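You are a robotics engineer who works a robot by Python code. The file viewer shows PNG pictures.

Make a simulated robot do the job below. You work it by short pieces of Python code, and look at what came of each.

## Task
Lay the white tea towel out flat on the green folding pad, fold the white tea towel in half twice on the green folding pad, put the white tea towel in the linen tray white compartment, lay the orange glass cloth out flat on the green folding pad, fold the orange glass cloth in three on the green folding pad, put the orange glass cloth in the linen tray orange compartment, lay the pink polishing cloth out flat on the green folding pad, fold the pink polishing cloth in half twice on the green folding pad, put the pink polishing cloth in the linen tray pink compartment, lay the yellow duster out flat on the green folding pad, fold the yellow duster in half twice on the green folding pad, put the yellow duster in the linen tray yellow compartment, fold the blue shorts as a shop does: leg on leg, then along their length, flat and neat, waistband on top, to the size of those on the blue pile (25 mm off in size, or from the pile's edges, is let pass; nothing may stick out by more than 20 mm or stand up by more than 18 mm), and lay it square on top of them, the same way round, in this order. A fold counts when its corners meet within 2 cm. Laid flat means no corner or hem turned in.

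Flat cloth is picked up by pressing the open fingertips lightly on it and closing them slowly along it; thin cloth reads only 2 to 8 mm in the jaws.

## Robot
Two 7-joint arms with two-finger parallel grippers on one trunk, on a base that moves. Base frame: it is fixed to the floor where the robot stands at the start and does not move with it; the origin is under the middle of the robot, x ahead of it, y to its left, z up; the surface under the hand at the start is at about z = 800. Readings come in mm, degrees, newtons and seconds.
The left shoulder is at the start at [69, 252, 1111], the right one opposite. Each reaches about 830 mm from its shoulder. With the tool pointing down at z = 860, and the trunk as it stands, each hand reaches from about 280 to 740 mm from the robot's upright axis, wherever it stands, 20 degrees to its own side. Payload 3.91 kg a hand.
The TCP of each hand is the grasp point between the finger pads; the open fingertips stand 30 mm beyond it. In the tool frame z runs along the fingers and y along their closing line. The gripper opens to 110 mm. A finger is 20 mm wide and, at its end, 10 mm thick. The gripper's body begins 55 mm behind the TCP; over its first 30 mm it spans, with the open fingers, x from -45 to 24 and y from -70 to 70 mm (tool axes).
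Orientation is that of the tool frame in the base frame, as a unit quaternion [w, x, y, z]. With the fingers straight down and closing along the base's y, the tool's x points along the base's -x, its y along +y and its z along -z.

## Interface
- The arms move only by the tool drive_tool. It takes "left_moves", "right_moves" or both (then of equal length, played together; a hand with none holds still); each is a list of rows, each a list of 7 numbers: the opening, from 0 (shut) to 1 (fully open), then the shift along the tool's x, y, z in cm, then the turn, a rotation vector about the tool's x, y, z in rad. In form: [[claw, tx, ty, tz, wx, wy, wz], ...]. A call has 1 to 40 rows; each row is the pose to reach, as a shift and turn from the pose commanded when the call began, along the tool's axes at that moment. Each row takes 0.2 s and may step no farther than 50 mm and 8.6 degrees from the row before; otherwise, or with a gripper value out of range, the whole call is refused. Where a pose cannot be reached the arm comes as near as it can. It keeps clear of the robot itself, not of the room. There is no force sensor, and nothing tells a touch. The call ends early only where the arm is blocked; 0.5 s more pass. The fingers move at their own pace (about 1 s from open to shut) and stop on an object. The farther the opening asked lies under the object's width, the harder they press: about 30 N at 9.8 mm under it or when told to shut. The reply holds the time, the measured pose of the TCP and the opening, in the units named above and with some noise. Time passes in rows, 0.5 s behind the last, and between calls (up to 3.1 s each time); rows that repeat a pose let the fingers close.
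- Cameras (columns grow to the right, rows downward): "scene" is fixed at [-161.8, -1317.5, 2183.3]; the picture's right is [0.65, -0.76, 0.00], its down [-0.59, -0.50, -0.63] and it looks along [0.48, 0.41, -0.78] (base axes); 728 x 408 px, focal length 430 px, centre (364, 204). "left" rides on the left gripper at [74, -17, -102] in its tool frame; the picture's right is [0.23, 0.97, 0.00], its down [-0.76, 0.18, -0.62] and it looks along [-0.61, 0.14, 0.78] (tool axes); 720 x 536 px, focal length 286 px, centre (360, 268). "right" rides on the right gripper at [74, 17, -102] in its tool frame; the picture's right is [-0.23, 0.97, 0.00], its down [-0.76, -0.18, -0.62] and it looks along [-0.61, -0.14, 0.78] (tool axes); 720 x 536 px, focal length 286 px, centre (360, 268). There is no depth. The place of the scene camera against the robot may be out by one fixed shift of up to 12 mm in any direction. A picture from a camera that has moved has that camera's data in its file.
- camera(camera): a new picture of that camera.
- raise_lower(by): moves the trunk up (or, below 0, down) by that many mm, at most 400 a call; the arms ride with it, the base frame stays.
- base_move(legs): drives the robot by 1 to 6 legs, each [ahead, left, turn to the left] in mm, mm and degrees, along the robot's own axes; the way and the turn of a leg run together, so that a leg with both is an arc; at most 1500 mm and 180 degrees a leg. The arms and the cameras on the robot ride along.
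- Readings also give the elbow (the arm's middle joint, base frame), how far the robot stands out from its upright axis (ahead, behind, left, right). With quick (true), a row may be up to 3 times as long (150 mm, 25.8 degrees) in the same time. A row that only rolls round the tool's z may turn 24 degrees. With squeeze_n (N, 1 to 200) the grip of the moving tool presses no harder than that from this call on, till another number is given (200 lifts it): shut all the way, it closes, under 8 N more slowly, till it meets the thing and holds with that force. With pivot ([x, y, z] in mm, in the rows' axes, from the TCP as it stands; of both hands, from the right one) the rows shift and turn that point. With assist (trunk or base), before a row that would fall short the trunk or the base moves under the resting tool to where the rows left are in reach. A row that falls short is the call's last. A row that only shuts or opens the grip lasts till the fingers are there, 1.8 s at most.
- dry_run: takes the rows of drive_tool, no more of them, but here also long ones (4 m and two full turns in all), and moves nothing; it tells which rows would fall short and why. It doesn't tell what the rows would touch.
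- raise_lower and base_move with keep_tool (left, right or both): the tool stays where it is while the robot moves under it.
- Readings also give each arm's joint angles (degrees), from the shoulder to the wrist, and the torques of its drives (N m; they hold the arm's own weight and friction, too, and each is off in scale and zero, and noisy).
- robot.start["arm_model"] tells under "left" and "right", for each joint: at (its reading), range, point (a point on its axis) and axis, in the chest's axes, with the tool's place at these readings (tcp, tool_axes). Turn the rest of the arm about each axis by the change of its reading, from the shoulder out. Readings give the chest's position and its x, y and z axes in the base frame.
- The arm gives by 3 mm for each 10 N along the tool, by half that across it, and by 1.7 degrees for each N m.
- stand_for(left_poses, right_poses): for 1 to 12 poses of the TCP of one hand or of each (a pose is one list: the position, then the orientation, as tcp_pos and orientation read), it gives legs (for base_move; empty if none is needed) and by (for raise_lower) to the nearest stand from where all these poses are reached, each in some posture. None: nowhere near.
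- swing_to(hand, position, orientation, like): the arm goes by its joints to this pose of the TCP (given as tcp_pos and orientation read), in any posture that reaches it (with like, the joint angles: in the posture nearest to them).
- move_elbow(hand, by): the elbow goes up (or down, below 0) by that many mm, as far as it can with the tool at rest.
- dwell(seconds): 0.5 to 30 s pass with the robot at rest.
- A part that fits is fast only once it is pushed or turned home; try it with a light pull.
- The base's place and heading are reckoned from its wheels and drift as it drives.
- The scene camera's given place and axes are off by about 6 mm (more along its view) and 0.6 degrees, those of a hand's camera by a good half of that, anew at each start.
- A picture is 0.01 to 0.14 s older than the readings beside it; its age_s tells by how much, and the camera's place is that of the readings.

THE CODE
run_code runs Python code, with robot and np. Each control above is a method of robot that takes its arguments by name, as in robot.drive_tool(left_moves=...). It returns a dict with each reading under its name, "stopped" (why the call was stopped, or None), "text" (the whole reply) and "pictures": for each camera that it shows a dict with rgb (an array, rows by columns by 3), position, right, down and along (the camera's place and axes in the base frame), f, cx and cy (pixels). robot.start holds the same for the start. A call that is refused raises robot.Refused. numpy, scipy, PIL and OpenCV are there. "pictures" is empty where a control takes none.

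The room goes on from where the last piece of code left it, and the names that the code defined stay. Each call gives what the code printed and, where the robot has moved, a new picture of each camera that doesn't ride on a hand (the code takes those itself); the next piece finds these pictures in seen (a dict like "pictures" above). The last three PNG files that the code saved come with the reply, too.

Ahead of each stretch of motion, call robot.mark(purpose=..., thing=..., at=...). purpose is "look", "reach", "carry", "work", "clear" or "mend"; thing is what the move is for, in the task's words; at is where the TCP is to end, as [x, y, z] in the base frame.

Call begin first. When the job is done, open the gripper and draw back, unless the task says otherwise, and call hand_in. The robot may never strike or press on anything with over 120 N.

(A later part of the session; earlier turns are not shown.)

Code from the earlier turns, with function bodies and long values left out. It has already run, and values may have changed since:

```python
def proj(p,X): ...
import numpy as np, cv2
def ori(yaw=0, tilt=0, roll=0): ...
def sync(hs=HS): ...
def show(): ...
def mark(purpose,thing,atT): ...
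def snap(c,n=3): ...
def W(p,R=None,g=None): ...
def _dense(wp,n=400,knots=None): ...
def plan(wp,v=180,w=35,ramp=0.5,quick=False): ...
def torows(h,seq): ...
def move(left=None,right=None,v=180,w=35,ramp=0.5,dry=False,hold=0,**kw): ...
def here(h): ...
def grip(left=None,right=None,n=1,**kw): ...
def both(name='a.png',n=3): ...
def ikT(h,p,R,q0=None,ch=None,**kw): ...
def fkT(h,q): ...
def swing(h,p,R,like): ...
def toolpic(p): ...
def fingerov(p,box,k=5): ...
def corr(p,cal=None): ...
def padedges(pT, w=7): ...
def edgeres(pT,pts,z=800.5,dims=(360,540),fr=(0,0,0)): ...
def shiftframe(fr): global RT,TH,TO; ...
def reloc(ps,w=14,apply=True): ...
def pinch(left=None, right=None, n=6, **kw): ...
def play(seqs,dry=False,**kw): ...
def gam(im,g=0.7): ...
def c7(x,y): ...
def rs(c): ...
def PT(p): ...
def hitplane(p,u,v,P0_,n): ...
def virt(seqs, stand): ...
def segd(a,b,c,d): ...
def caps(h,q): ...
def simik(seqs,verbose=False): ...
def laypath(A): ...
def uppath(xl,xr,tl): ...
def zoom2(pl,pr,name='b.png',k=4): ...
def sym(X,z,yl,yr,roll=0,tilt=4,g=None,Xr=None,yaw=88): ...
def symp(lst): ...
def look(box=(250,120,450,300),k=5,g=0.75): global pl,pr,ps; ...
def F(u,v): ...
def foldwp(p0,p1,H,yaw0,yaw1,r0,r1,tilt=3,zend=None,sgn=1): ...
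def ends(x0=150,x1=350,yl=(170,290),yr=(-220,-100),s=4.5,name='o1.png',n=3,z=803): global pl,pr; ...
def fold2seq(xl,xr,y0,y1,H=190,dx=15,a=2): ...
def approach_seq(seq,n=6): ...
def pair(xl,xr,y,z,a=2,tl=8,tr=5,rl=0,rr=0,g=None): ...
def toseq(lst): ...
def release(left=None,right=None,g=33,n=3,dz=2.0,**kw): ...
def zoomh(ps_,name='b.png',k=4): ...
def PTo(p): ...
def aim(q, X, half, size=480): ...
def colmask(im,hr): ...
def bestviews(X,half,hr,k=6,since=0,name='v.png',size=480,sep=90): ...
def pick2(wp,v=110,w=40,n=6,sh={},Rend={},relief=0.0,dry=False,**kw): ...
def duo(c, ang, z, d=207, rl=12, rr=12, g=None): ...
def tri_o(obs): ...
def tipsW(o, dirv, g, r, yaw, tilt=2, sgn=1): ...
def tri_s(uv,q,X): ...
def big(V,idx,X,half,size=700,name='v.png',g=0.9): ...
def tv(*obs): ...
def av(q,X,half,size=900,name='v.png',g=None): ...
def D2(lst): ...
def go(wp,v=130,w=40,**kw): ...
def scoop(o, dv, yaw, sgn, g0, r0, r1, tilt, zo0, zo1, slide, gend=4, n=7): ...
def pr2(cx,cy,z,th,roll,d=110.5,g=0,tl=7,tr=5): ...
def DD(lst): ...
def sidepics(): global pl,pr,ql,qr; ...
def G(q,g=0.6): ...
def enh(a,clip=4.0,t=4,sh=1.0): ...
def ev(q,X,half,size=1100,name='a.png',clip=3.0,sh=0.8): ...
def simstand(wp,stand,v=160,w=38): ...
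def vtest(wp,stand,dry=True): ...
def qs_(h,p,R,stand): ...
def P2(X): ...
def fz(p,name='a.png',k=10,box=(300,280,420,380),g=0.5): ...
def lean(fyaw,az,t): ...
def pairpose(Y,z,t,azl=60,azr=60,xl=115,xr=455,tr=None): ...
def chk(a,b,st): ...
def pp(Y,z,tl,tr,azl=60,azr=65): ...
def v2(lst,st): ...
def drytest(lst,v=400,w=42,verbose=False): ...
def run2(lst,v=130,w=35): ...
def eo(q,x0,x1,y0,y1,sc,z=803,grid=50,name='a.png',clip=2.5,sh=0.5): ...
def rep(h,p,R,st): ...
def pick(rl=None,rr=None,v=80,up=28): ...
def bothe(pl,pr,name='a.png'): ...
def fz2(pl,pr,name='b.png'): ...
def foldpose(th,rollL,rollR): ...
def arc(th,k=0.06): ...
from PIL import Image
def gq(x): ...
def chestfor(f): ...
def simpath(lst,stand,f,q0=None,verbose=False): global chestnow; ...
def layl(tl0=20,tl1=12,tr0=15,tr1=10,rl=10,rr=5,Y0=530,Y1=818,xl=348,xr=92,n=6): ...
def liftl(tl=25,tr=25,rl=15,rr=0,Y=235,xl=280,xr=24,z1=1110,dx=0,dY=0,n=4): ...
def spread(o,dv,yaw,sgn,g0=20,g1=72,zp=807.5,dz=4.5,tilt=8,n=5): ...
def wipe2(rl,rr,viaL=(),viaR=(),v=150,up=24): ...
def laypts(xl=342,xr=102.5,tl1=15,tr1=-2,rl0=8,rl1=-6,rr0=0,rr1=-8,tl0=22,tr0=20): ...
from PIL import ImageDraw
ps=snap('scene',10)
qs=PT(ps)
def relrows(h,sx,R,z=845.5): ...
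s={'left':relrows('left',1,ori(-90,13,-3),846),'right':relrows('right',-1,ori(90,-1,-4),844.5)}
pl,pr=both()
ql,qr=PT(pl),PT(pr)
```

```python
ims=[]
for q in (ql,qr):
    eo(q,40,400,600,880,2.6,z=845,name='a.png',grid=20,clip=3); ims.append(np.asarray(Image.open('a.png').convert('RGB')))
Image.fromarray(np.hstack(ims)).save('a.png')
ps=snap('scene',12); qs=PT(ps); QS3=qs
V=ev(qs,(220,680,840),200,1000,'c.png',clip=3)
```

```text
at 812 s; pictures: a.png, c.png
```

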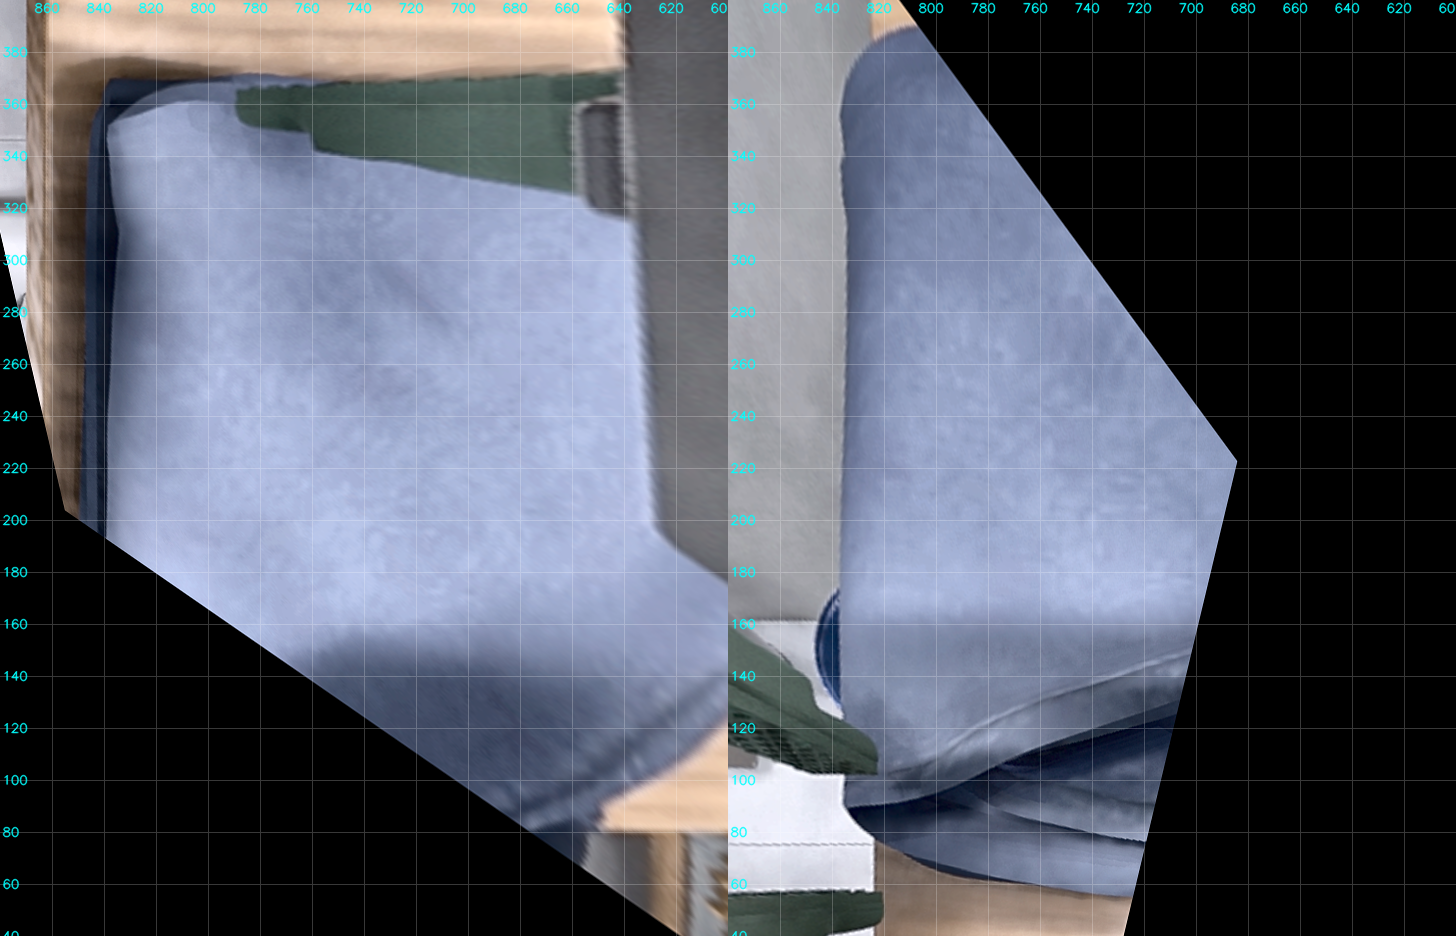

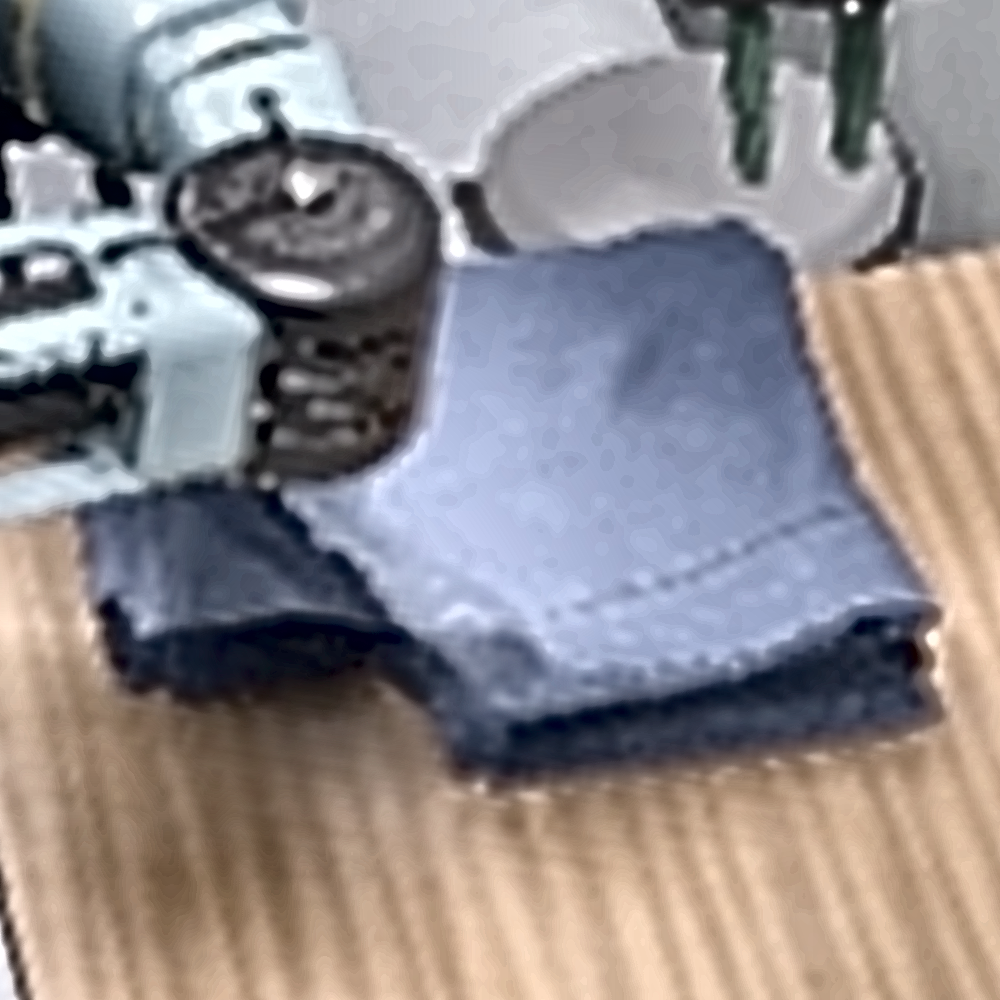

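```python
import cv2
def snap2(n=12): return PT(snap('left',n)),PT(snap('right',n))
HA=snap2()
mark('reach','blue shorts',(165,715,900))
go({'left':[W((310,815,897),ori(-90,8,0),32)],'right':[W((110,775,900),ori(90,0,0),26),W((158,715,902),ori(90,3,4),20)]},v=120,w=38)
sync(['left','right'])
HB=snap2()
def handmask(q):
    a=q['rgb'].astype(float); r,g,b=a[...,0],a[...,1],a[...,2]
    m=(b>g*1.12+2)&(b>r*1.2+2)
    H,Wd=m.shape; yy,xx=np.mgrid[:H,:Wd]
    if q['cam']=='left': m&=(yy<290+ (xx-150)*0.16)|(xx<100)&(yy<400)
    elif q['cam']=='right': m&=(yy<290+ (570-xx)*0.16)|(xx>620)&(yy<400)
    return cv2.erode(m.astype(np.uint8),np.ones((5,5),np.uint8))
def warp(q,XX,YY,z,img,mask):
    P_=np.stack([XX,YY,np.full_like(XX,z) if np.isscalar(z) else z],-1); uv=proj(q,P_).astype(np.float32)
    ok=((P_-q['position'])@q['along'])>10
    return cv2.remap(img,uv[...,0],uv[...,1],cv2.INTER_CUBIC),cv2.remap(mask,uv[...,0],uv[...,1],cv2.INTER_NEAREST)*ok
def sweep(qs_l,x0=30,x1=400,y0=520,y1=860,z0=820,z1=885,dz=1.0,win=7,s1=1.0,s2=4.0):
    xs=np.arange(x1,x0,-1.);ys=np.arange(y1,y0,-1.); YY,XX=np.meshgrid(ys,xs)
    ims=[np.log(q['rgb'].astype(np.float32).sum(2)+10) for q in qs_l]; ms=[handmask(q) for q in qs_l]
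    zs=np.arange(z0,z1,dz); C=[]; N=[]
    gb=lambda a,s: cv2.GaussianBlur(a.astype(np.float32),(0,0),s)
    for z in zs:
        ws=[]
        for q,im,m in zip(qs_l,ims,ms):
            w,mm=warp(q,XX,YY,z,im,m); mm=mm.astype(np.float32)
            h=(gb(w*mm,s1)/(gb(mm,s1)+1e-4)-gb(w*mm,s2)/(gb(mm,s2)+1e-4))*mm
            h=h/np.sqrt(gb(h*h,4)/(gb(mm,4)+1e-4)+2e-6); ws.append((h,mm))
        num=0;den=0
        for i in range(len(ws)):
            for j in range(i+1,len(ws)):
                mm=ws[i][1]*ws[j][1]; num=num+gb(ws[i][0]*ws[j][0]*mm,win); den=den+gb(mm,win)
        C.append(num/(den+0.25)); N.append(den)
    C=np.array(C); k=C.argmax(0)
    return dict(xs=xs,ys=ys,z=zs[k],c=C.max(0),C=C,zs=zs)
def showmap(m,name='a.png',cmin=0.2,zlo=830,zhi=875,sc=3,step=20):
    col=cv2.applyColorMap(np.clip((m['z']-zlo)/(zhi-zlo)*255,0,255).astype(np.uint8),cv2.COLORMAP_TURBO)[...,::-1].copy()
    col[m['c']<cmin]=60
    im=Image.fromarray(col).resize((col.shape[1]*sc,col.shape[0]*sc),Image.NEAREST); d=ImageDraw.Draw(im)
    for i,x in enumerate(m['xs']):
        if x%step==0:
            d.text((0,i*sc-5),'%d'%x,fill='white')
            for j,y in enumerate(m['ys']):
                if y%step==0:
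                    if i<step: d.text((j*sc-8,0),'%d'%y,fill='white')
                    if m['c'][i,j]>=cmin: d.text((j*sc-6,i*sc-5),'%d'%(m['z'][i,j]-800),fill='black')
    im.save(name)
m1=sweep([HA[0],HB[0]]); showmap(m1,'a.png')
m2=sweep([HA[1],HB[1]]); showmap(m2,'b.png')
Image.fromarray(np.hstack([enh(gam(q['rgb'][::-1,::-1],0.6),2,4,0.3) for q in HB])).save('c.png')
```

```text
Traceback (most recent call last):
  File "code323", line 5, in <module>
    go({'left':[W((310,815,897),ori(-90,8,0),32)],'right':[W((110,775,900),ori(90,0,0),26),W((158,715,902),ori(90,3,4),20)]},v=120,w=38)
    ~~^^^^^^^^^^^^^^^^^^^^^^^^^^^^^^^^^^^^^^^^^^^^^^^^^^^^^^^^^^^^^^^^^^^^^^^^^^^^^^^^^^^^^^^^^^^^^^^^^^^^^^^^^^^^^^^^^^^^^^^^^^^^^^^^^^
  File "code162", line 4, in go
    s=plan(wp,v,w); e=simik(s); print('sim',np.round(e,1)); r=play(s,dry=True)
ValueError: The length of `y` along `axis`=0 doesn't match the length of `x`
at 812 s; pictures: none, as the robot has not moved
```

```python
go({'left':[W((352,813,895),ori(-90,11,-1),32),W((310,815,897),ori(-90,8,0),32)],'right':[W((110,775,900),ori(90,0,0),26),W((158,715,902),ori(90,3,4),20)]},v=120,w=38)
sync(['left','right'])
HB=snap2()
def handmask(q):
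    a=q['rgb'].astype(float); r,g,b=a[...,0],a[...,1],a[...,2]
    m=(b>g*1.12+2)&(b>r*1.2+2)
    H,Wd=m.shape; yy,xx=np.mgrid[:H,:Wd]
    if q['cam']=='left': m&=(yy<290+ (xx-150)*0.16)|(xx<100)&(yy<400)
    elif q['cam']=='right': m&=(yy<290+ (570-xx)*0.16)|(xx>620)&(yy<400)
    return cv2.erode(m.astype(np.uint8),np.ones((5,5),np.uint8))
def warp(q,XX,YY,z,img,mask):
    P_=np.stack([XX,YY,np.full_like(XX,z) if np.isscalar(z) else z],-1); uv=proj(q,P_).astype(np.float32)
    ok=((P_-q['position'])@q['along'])>10
    return cv2.remap(img,uv[...,0],uv[...,1],cv2.INTER_CUBIC),cv2.remap(mask,uv[...,0],uv[...,1],cv2.INTER_NEAREST)*ok
def sweep(qs_l,x0=30,x1=400,y0=520,y1=860,z0=820,z1=885,dz=1.0,win=7,s1=1.0,s2=4.0):
    xs=np.arange(x1,x0,-1.);ys=np.arange(y1,y0,-1.); YY,XX=np.meshgrid(ys,xs)
    ims=[np.log(q['rgb'].astype(np.float32).sum(2)+10) for q in qs_l]; ms=[handmask(q) for q in qs_l]
    zs=np.arange(z0,z1,dz); C=[]; N=[]
    gb=lambda a,s: cv2.GaussianBlur(a.astype(np.float32),(0,0),s)
    for z in zs:
        ws=[]
        for q,im,m in zip(qs_l,ims,ms):
            w,mm=warp(q,XX,YY,z,im,m); mm=mm.astype(np.float32)
            h=(gb(w*mm,s1)/(gb(mm,s1)+1e-4)-gb(w*mm,s2)/(gb(mm,s2)+1e-4))*mm
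            h=h/np.sqrt(gb(h*h,4)/(gb(mm,4)+1e-4)+2e-6); ws.append((h,mm))
        num=0;den=0
        for i in range(len(ws)):
            for j in range(i+1,len(ws)):
                mm=ws[i][1]*ws[j][1]; num=num+gb(ws[i][0]*ws[j][0]*mm,win); den=den+gb(mm,win)
        C.append(num/(den+0.25)); N.append(den)
    C=np.array(C); k=C.argmax(0)
    return dict(xs=xs,ys=ys,z=zs[k],c=C.max(0),C=C,zs=zs)
def showmap(m,name='a.png',cmin=0.2,zlo=830,zhi=875,sc=3,step=20):
    col=cv2.applyColorMap(np.clip((m['z']-zlo)/(zhi-zlo)*255,0,255).astype(np.uint8),cv2.COLORMAP_TURBO)[...,::-1].copy()
    col[m['c']<cmin]=60
    im=Image.fromarray(col).resize((col.shape[1]*sc,col.shape[0]*sc),Image.NEAREST); d=ImageDraw.Draw(im)
    for i,x in enumerate(m['xs']):
        if x%step==0:
            d.text((0,i*sc-5),'%d'%x,fill='white')
            for j,y in enumerate(m['ys']):
                if y%step==0:
                    if i<step: d.text((j*sc-8,0),'%d'%y,fill='white')
                    if m['c'][i,j]>=cmin: d.text((j*sc-6,i*sc-5),'%d'%(m['z'][i,j]-800),fill='black')
    im.save(name)
m1=sweep([HA[0],HB[0]]); showmap(m1,'a.png')
m2=sweep([HA[1],HB[1]]); showmap(m2,'b.png')
Image.fromarray(np.hstack([enh(gam(q['rgb'][::-1,::-1],0.6),2,4,0.3) for q in HB])).save('c.png')
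```

```text
sim [ 0.2 54.7]
DRY 9 every row is in reach
left tip [310.9 815.3 896.8] err [ 0.9  0.4 -0.2] ang 0.3 gap 31.9 q [109  38 -76  95  87 -91 -27]
right tip [158.9 714.6 902.1] err [ 1.  -0.3  0.1] ang 0.3 gap 20.4 q [112   7 -82  98  89 -96  -7]
robot [-254.2  719.1   -7.5] chest 1123.0 t 814.1 stopped None
at 814 s; pictures: scene, a.png, b.png, c.png
```

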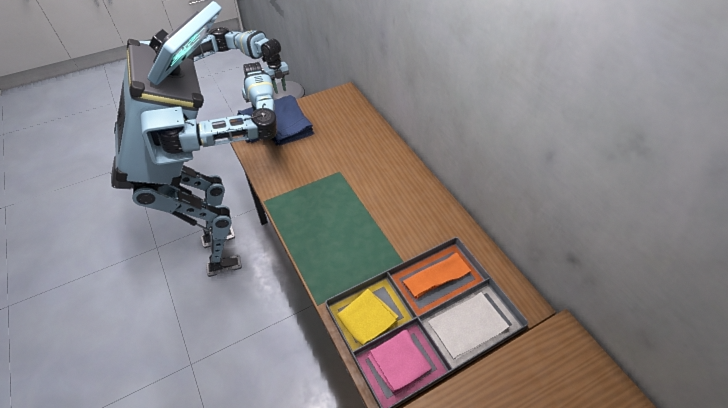

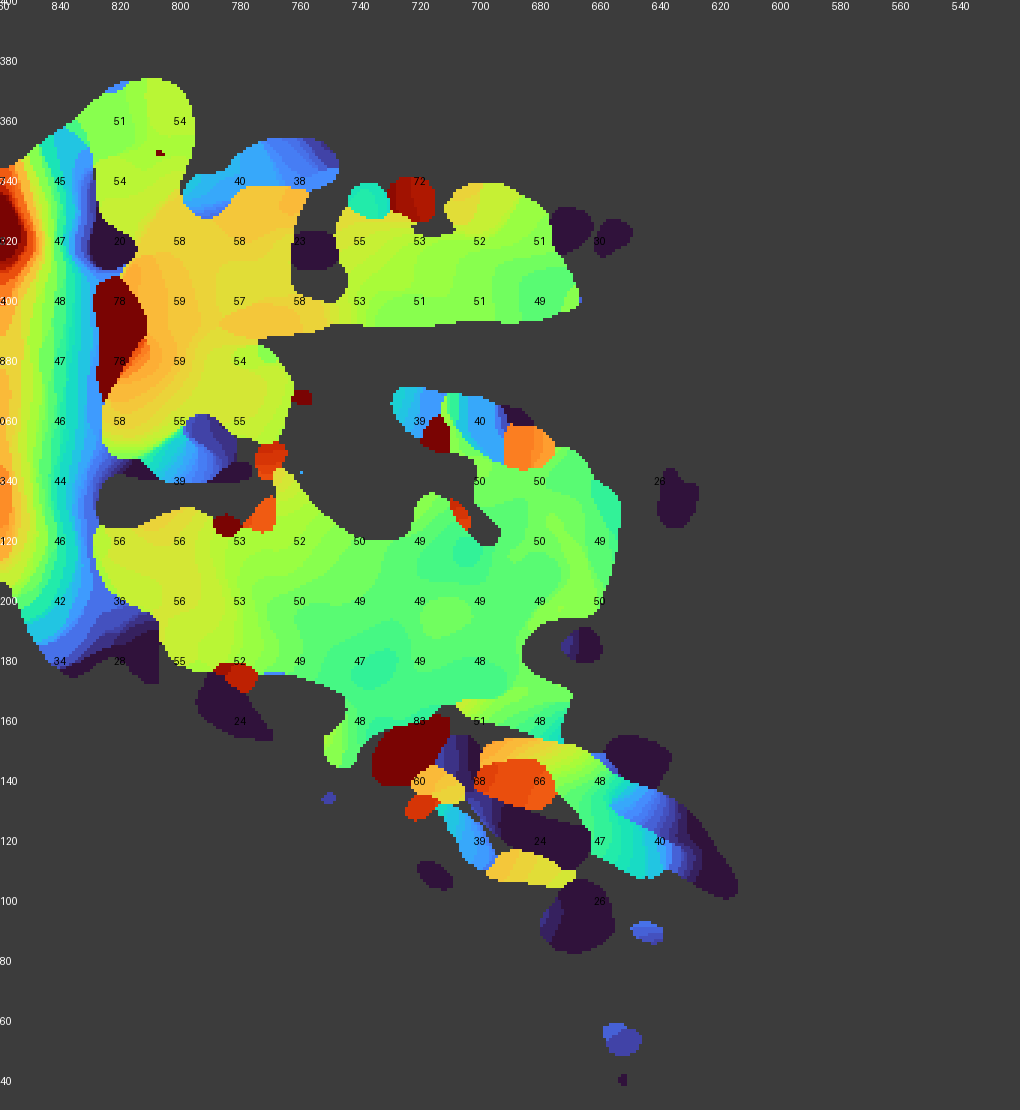

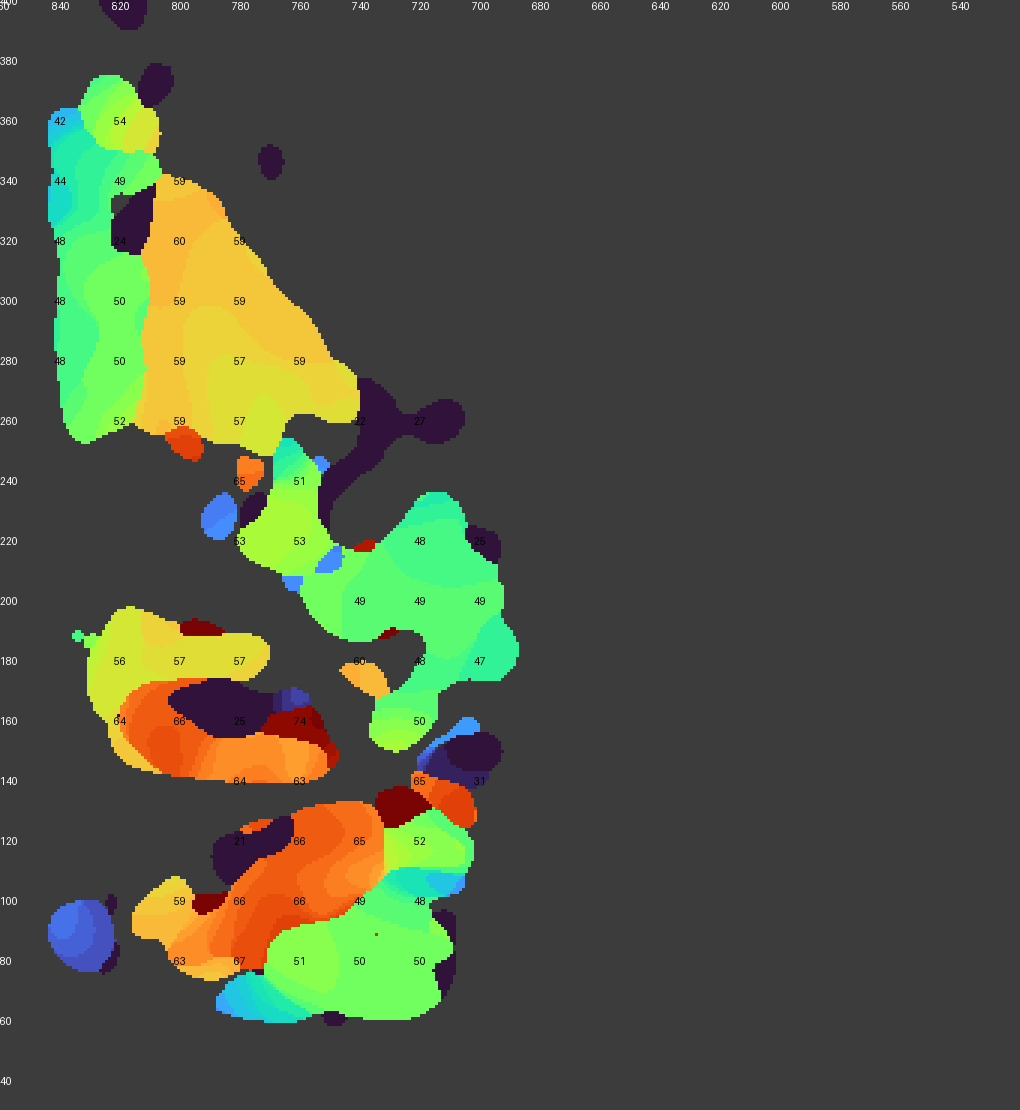

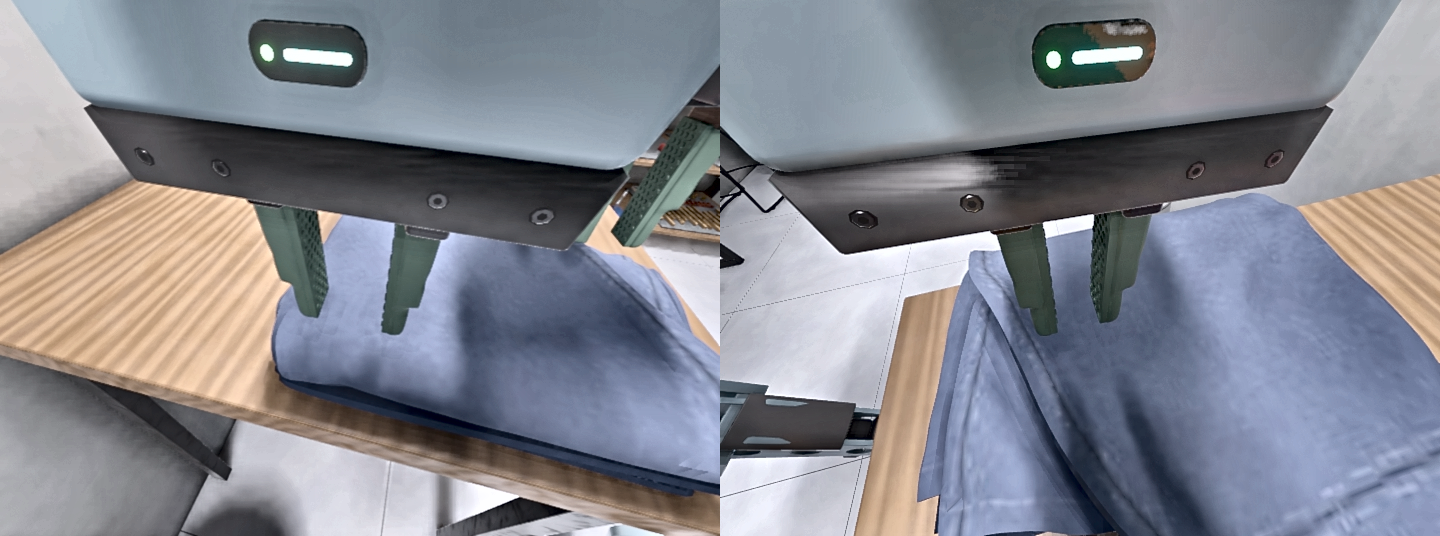

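```python
def edgewipe(Xe,Y,zp=847.,zend=838.,yaw=90,tilt=3,sgn=1,dv=(-1,0),reach=68):
    dv=np.array(dv,float); e=np.array([Xe,Y],float); o=e-dv*reach; rows=[]
    for g,dz in ((20,3),(29,3),(38,2.5),(47,2),(55,0.5),(58,-2)):
        r=np.degrees(np.arcsin(dz/max(g,30))); p,R=tipsW((o[0],o[1],zp),dv,g,r,yaw,tilt,sgn); rows.append((p,R,g))
    for zo,zq in ((zp+1,(zp-2+zend)/2),(zp+1.5,zend),(zp+1.5,zend)):
        r=np.degrees(np.arcsin((zq-zo)/58)); p,R=tipsW((o[0],o[1],zo),dv,58,r,yaw,tilt,sgn); rows.append((p,R,58))
    return rows
def patrows(p,R,g,z,n):
    # n rows: press down, hold
    return [(np.array([p[0],p[1],z]),R,g)]*n
def exe(s):
    print('sim',np.round(simik(s),1)); rr_=play(s,dry=True)
    assert 'every row' in rr_['text'] and 'fall short' not in rr_['text']
    play(s); show()
rr=edgewipe(112,718)
RLp=ori(-90,4,0)
s=plan({'left':[W((322,814,880),RLp,40),W((324,814,866),RLp,40)],'right':[W(rr[0][0]+[0,0,22],rr[0][1],20),W(*rr[0])]},110,38)
s['right']=list(s['right'])+rr[1:]+[(rr[-1][0]+np.array([0,0,dz]),rr[-1][1],58) for dz in (10,26,40)]
Lr=[(324,814,856),(324,814,848),(324,814,843),(324,814,843),(324,812,854),(324,804,866),(324,790,868),(324,780,858),(324,780,846),(324,780,846),(324,782,860),(324,790,880),(324,800,895)]
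s['left']=list(s['left'])+[(np.array(p,float),RLp,40) for p in Lr]
while len(s['right'])<len(s['left']): s['right'].append((s['right'][-1][0]+np.array([0,0,7.]),s['right'][-1][1],58))
mark('work','blue shorts',(150,718,895))
exe(s); sync(['left','right'])
HC=snap2()
Image.fromarray(np.hstack([enh(gam(q['rgb'][::-1,::-1],0.6),2,4,0.3) for q in HC])).save('c.png')
m1=sweep(list(HC),z0=830,z1=880,win=8,s1=1.3,s2=5); showmap(m1,'a.png',cmin=0.15)
```

```text
sim [ 0.3 48.4]
DRY 19 every row is in reach
left tip [324.3 798.6 894.7] err [ 0.4 -1.5 -0.3] ang 0.3 gap 39.6 q [110  32 -78  89  84 -94 -27]
right tip [152.1 718.2 897.2] err [ 0.6  0.1 -0.1] ang 0.3 gap 58.0 q [113   8 -85 111  75 -94   4]
robot [-254.2  719.1   -7.5] chest 1123.0 t 818.5 stopped None
at 818 s; pictures: scene, c.png, a.png
```

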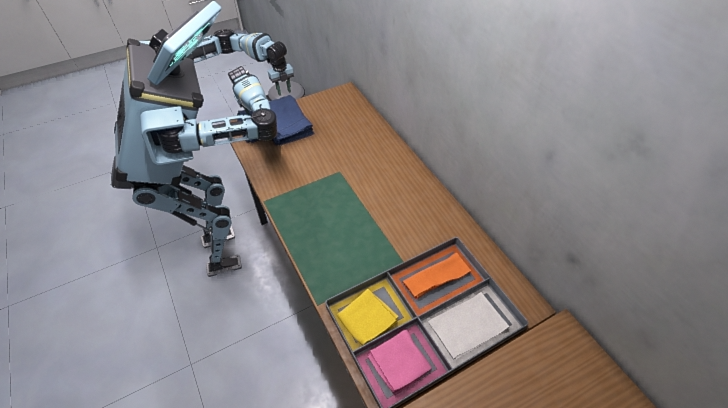

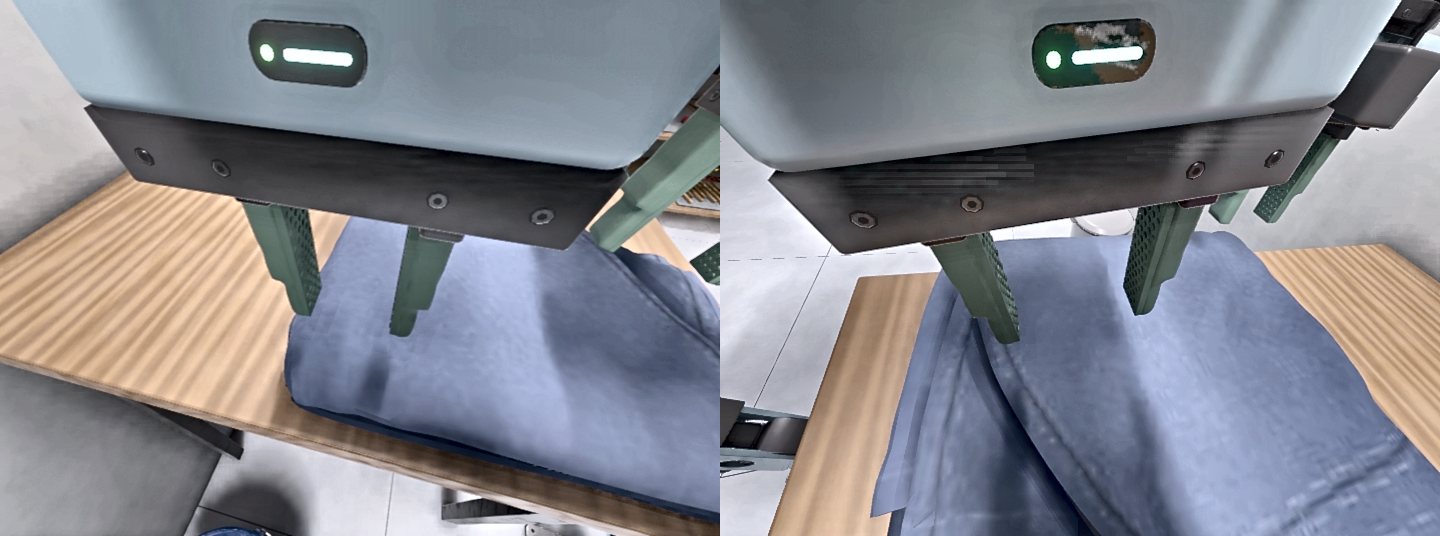

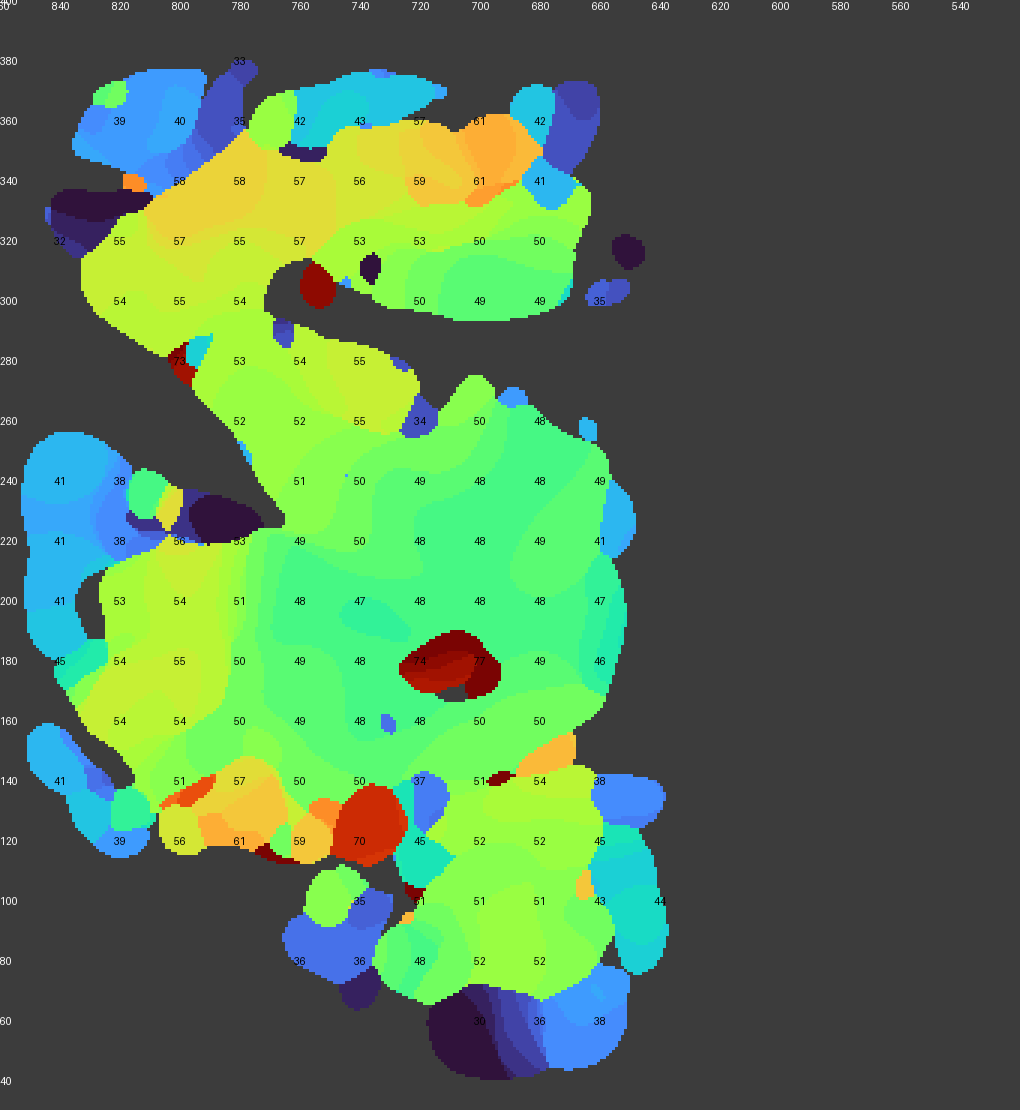

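```python
rr=edgewipe(91,780,zp=848,zend=838)
RLp=ori(-90,6,-4)
s=plan({'left':[W((330,755,884),RLp,40),W((332,738,868),RLp,40)],'right':[W(rr[0][0]+[0,0,24],rr[0][1],20),W(*rr[0])]},110,38)
s['right']=list(s['right'])+rr[1:]
Lr=[(332,738,856),(332,738,846),(332,738,842),(332,736,852),(332,726,868),(332,706,868),(332,698,856),(332,698,843)]
s['left']=list(s['left'])+[(np.array(p,float),RLp,40) for p in Lr]
mark('work','blue shorts',(332,698,843))
exe(s)
pl,pr=both(); bothe(pl,pr,'a.png')
```

```text
sim [ 0.3 12.8]
DRY 15 every row is in reach
left tip [332.  698.5 845.1] err [-0.1  0.4  2.1] ang 0.4 gap 40.2 q [107  16 -79  71  83 -90 -28]
right tip [130.6 780.  845.8] err [ 0.2 -0.   2.1] ang 0.3 gap 57.2 q [109  -3 -91 104  69 -90  10]
robot [-254.1  719.2   -7.5] chest 1122.9 t 821.8 stopped None
at 822 s; pictures: scene, a.png
```

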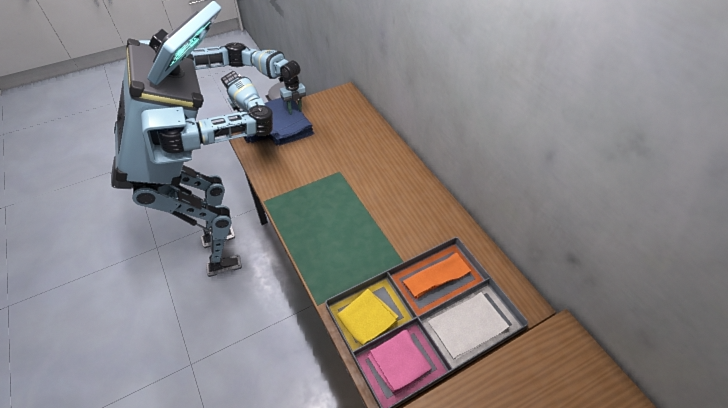

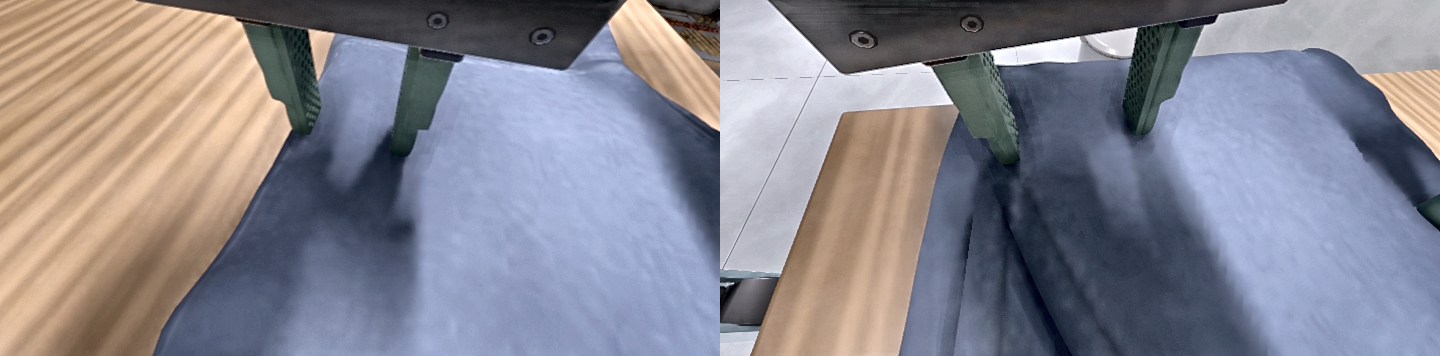

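```python
pL,RL_=here('left'); pR,RR_=here('right')
rr=edgewipe(138,655,zp=847,zend=838)
mark('reach','blue shorts',(196,655,895))
go({'left':[W(pL+[0,0,25],RL_,40),W((325,735,895),ori(-90,8,-2),40),W((305,790,900),ori(-90,8,0),40)],
    'right':[W(pR+[0,0,30],RR_,58),W((150,725,895),ori(90,5,-4),45),W((180,645,900),ori(90,6,4),20)]},v=120,w=38)
sync(['left','right'])
HD=snap2()
Image.fromarray(np.hstack([enh(gam(q['rgb'][::-1,::-1],0.6),2,4,0.3) for q in HD])).save('c.png')
m1=sweep(list(HD),z0=836,z1=880,win=8,s1=1.3,s2=5); showmap(m1,'a.png',cmin=0.15)
eo(HD[1],30,400,520,860,3,z=850,name='b.png',grid=20,clip=3)
```

```text
sim [ 0.3 22.8]
DRY 11 every row is in reach
left tip [303.8 790.4 899.7] err [-1.2  0.5 -0.3] ang 0.1 gap 39.7 q [109  35 -76  95  86 -92 -24]
right tip [178.6 642.7 899.5] err [-1.2 -2.3 -0.6] ang 0.4 gap 21.3 q [110  19 -79 103  89 -95 -15]
robot [-254.2  719.1   -7.5] chest 1122.5 t 824.5 stopped None
at 824 s; pictures: scene, c.png, a.png, b.png
```

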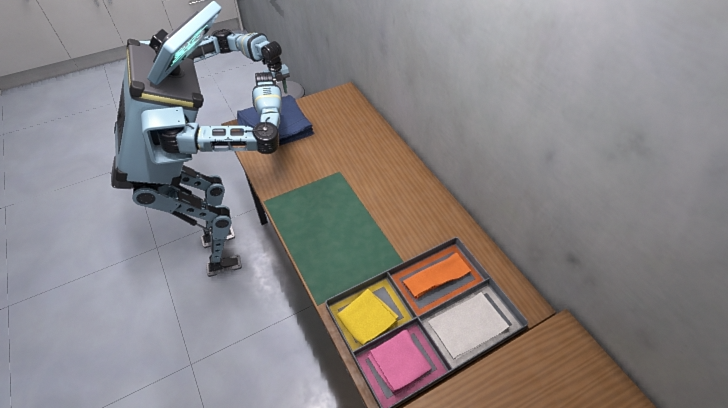

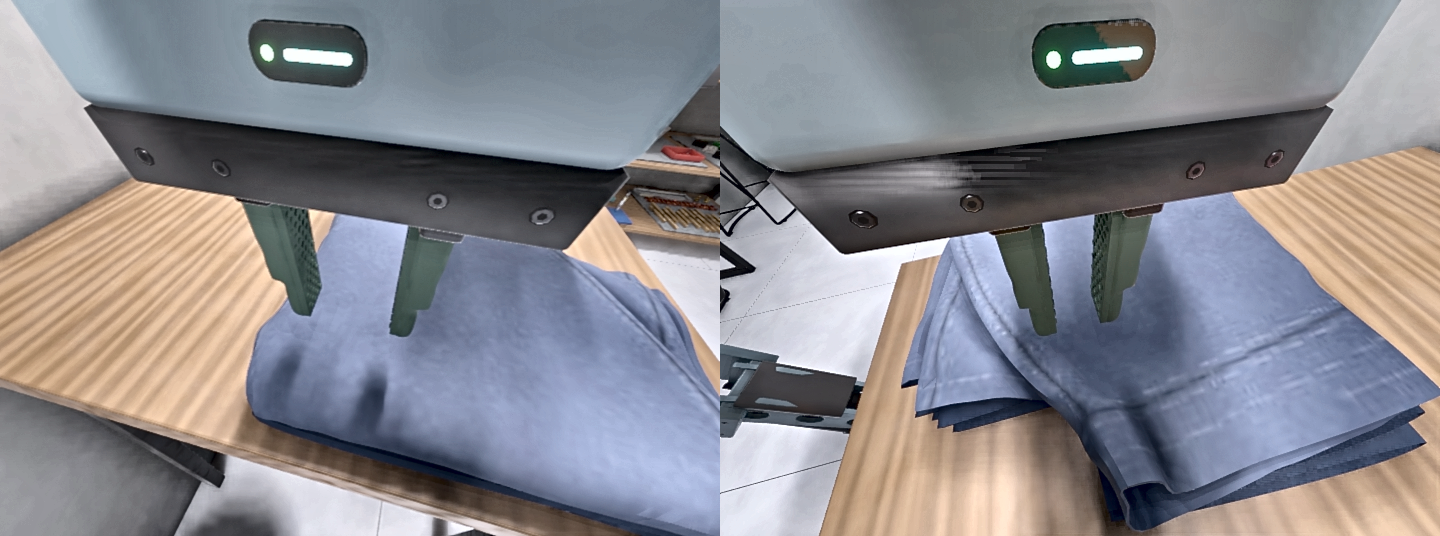

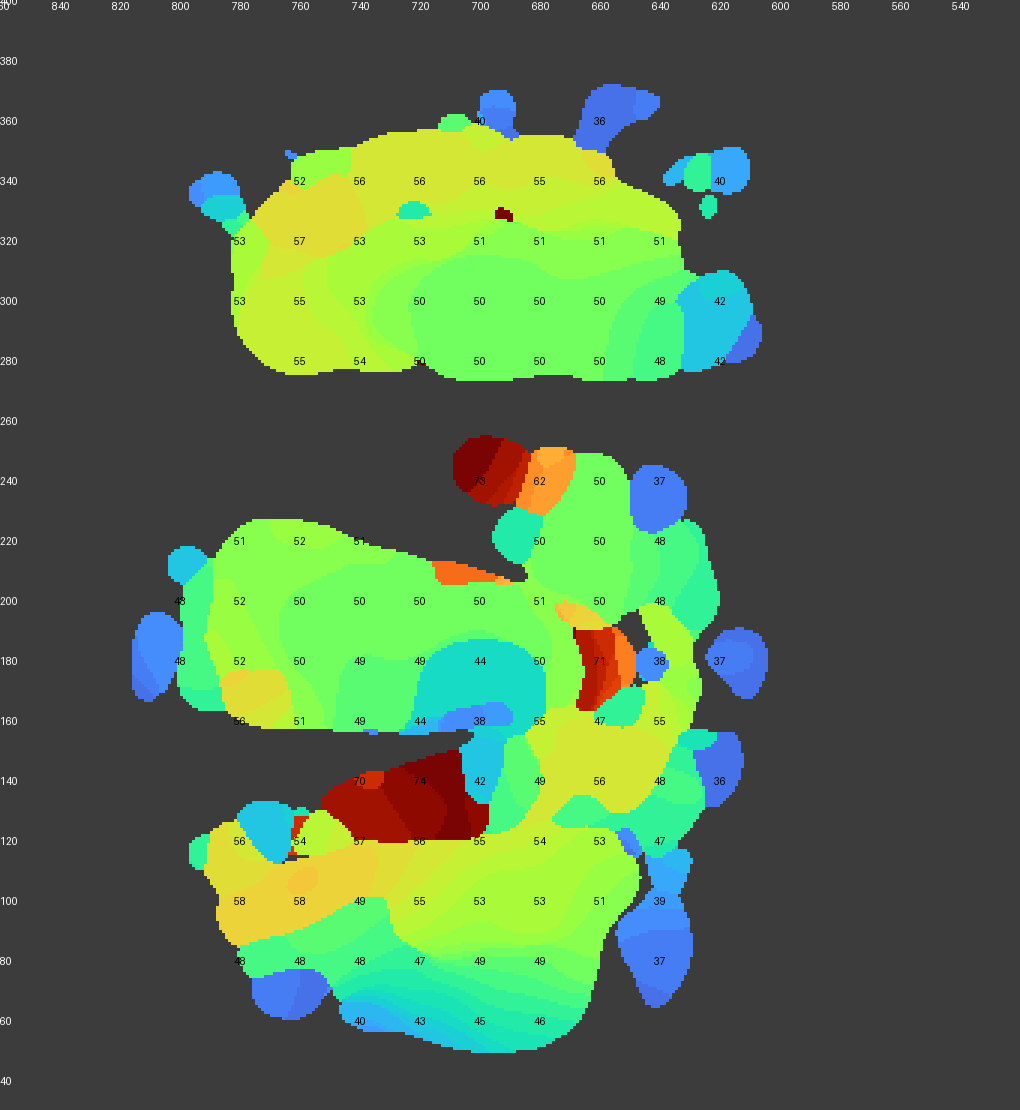

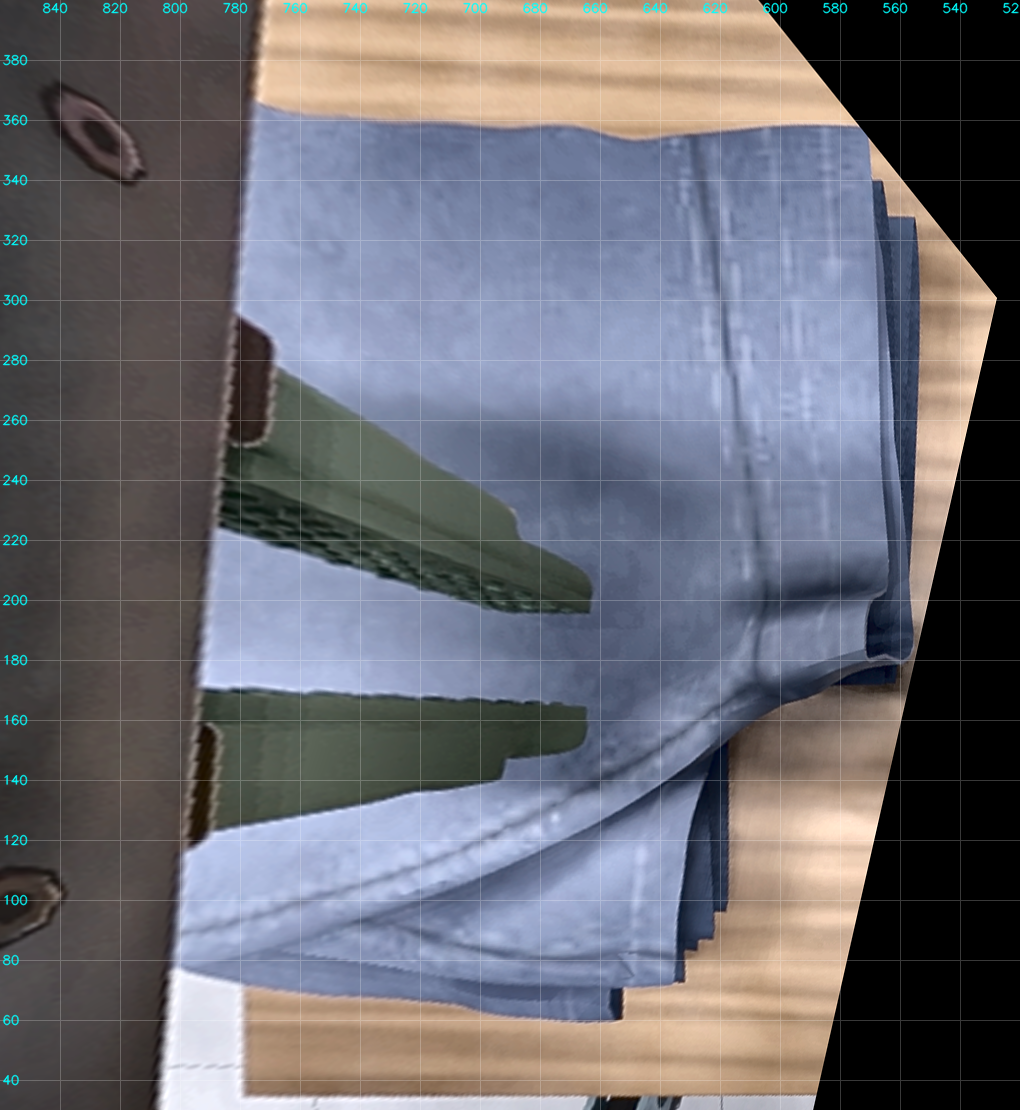

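```python
VB=ev(HD[1],(200,585,840),55,1000,'a.png',clip=3)
VC=ev(HD[1],(90,650,835),60,1000,'b.png',clip=3)
ps=snap('scene',12); qs=PT(ps); QS4=qs
V=ev(qs,(220,640,840),180,1000,'c.png',clip=3)
print(HD[1]['position'])
```

```text
[ 174.30241946  555.35414616 1023.50595553]
at 824 s; pictures: a.png, b.png, c.png
```

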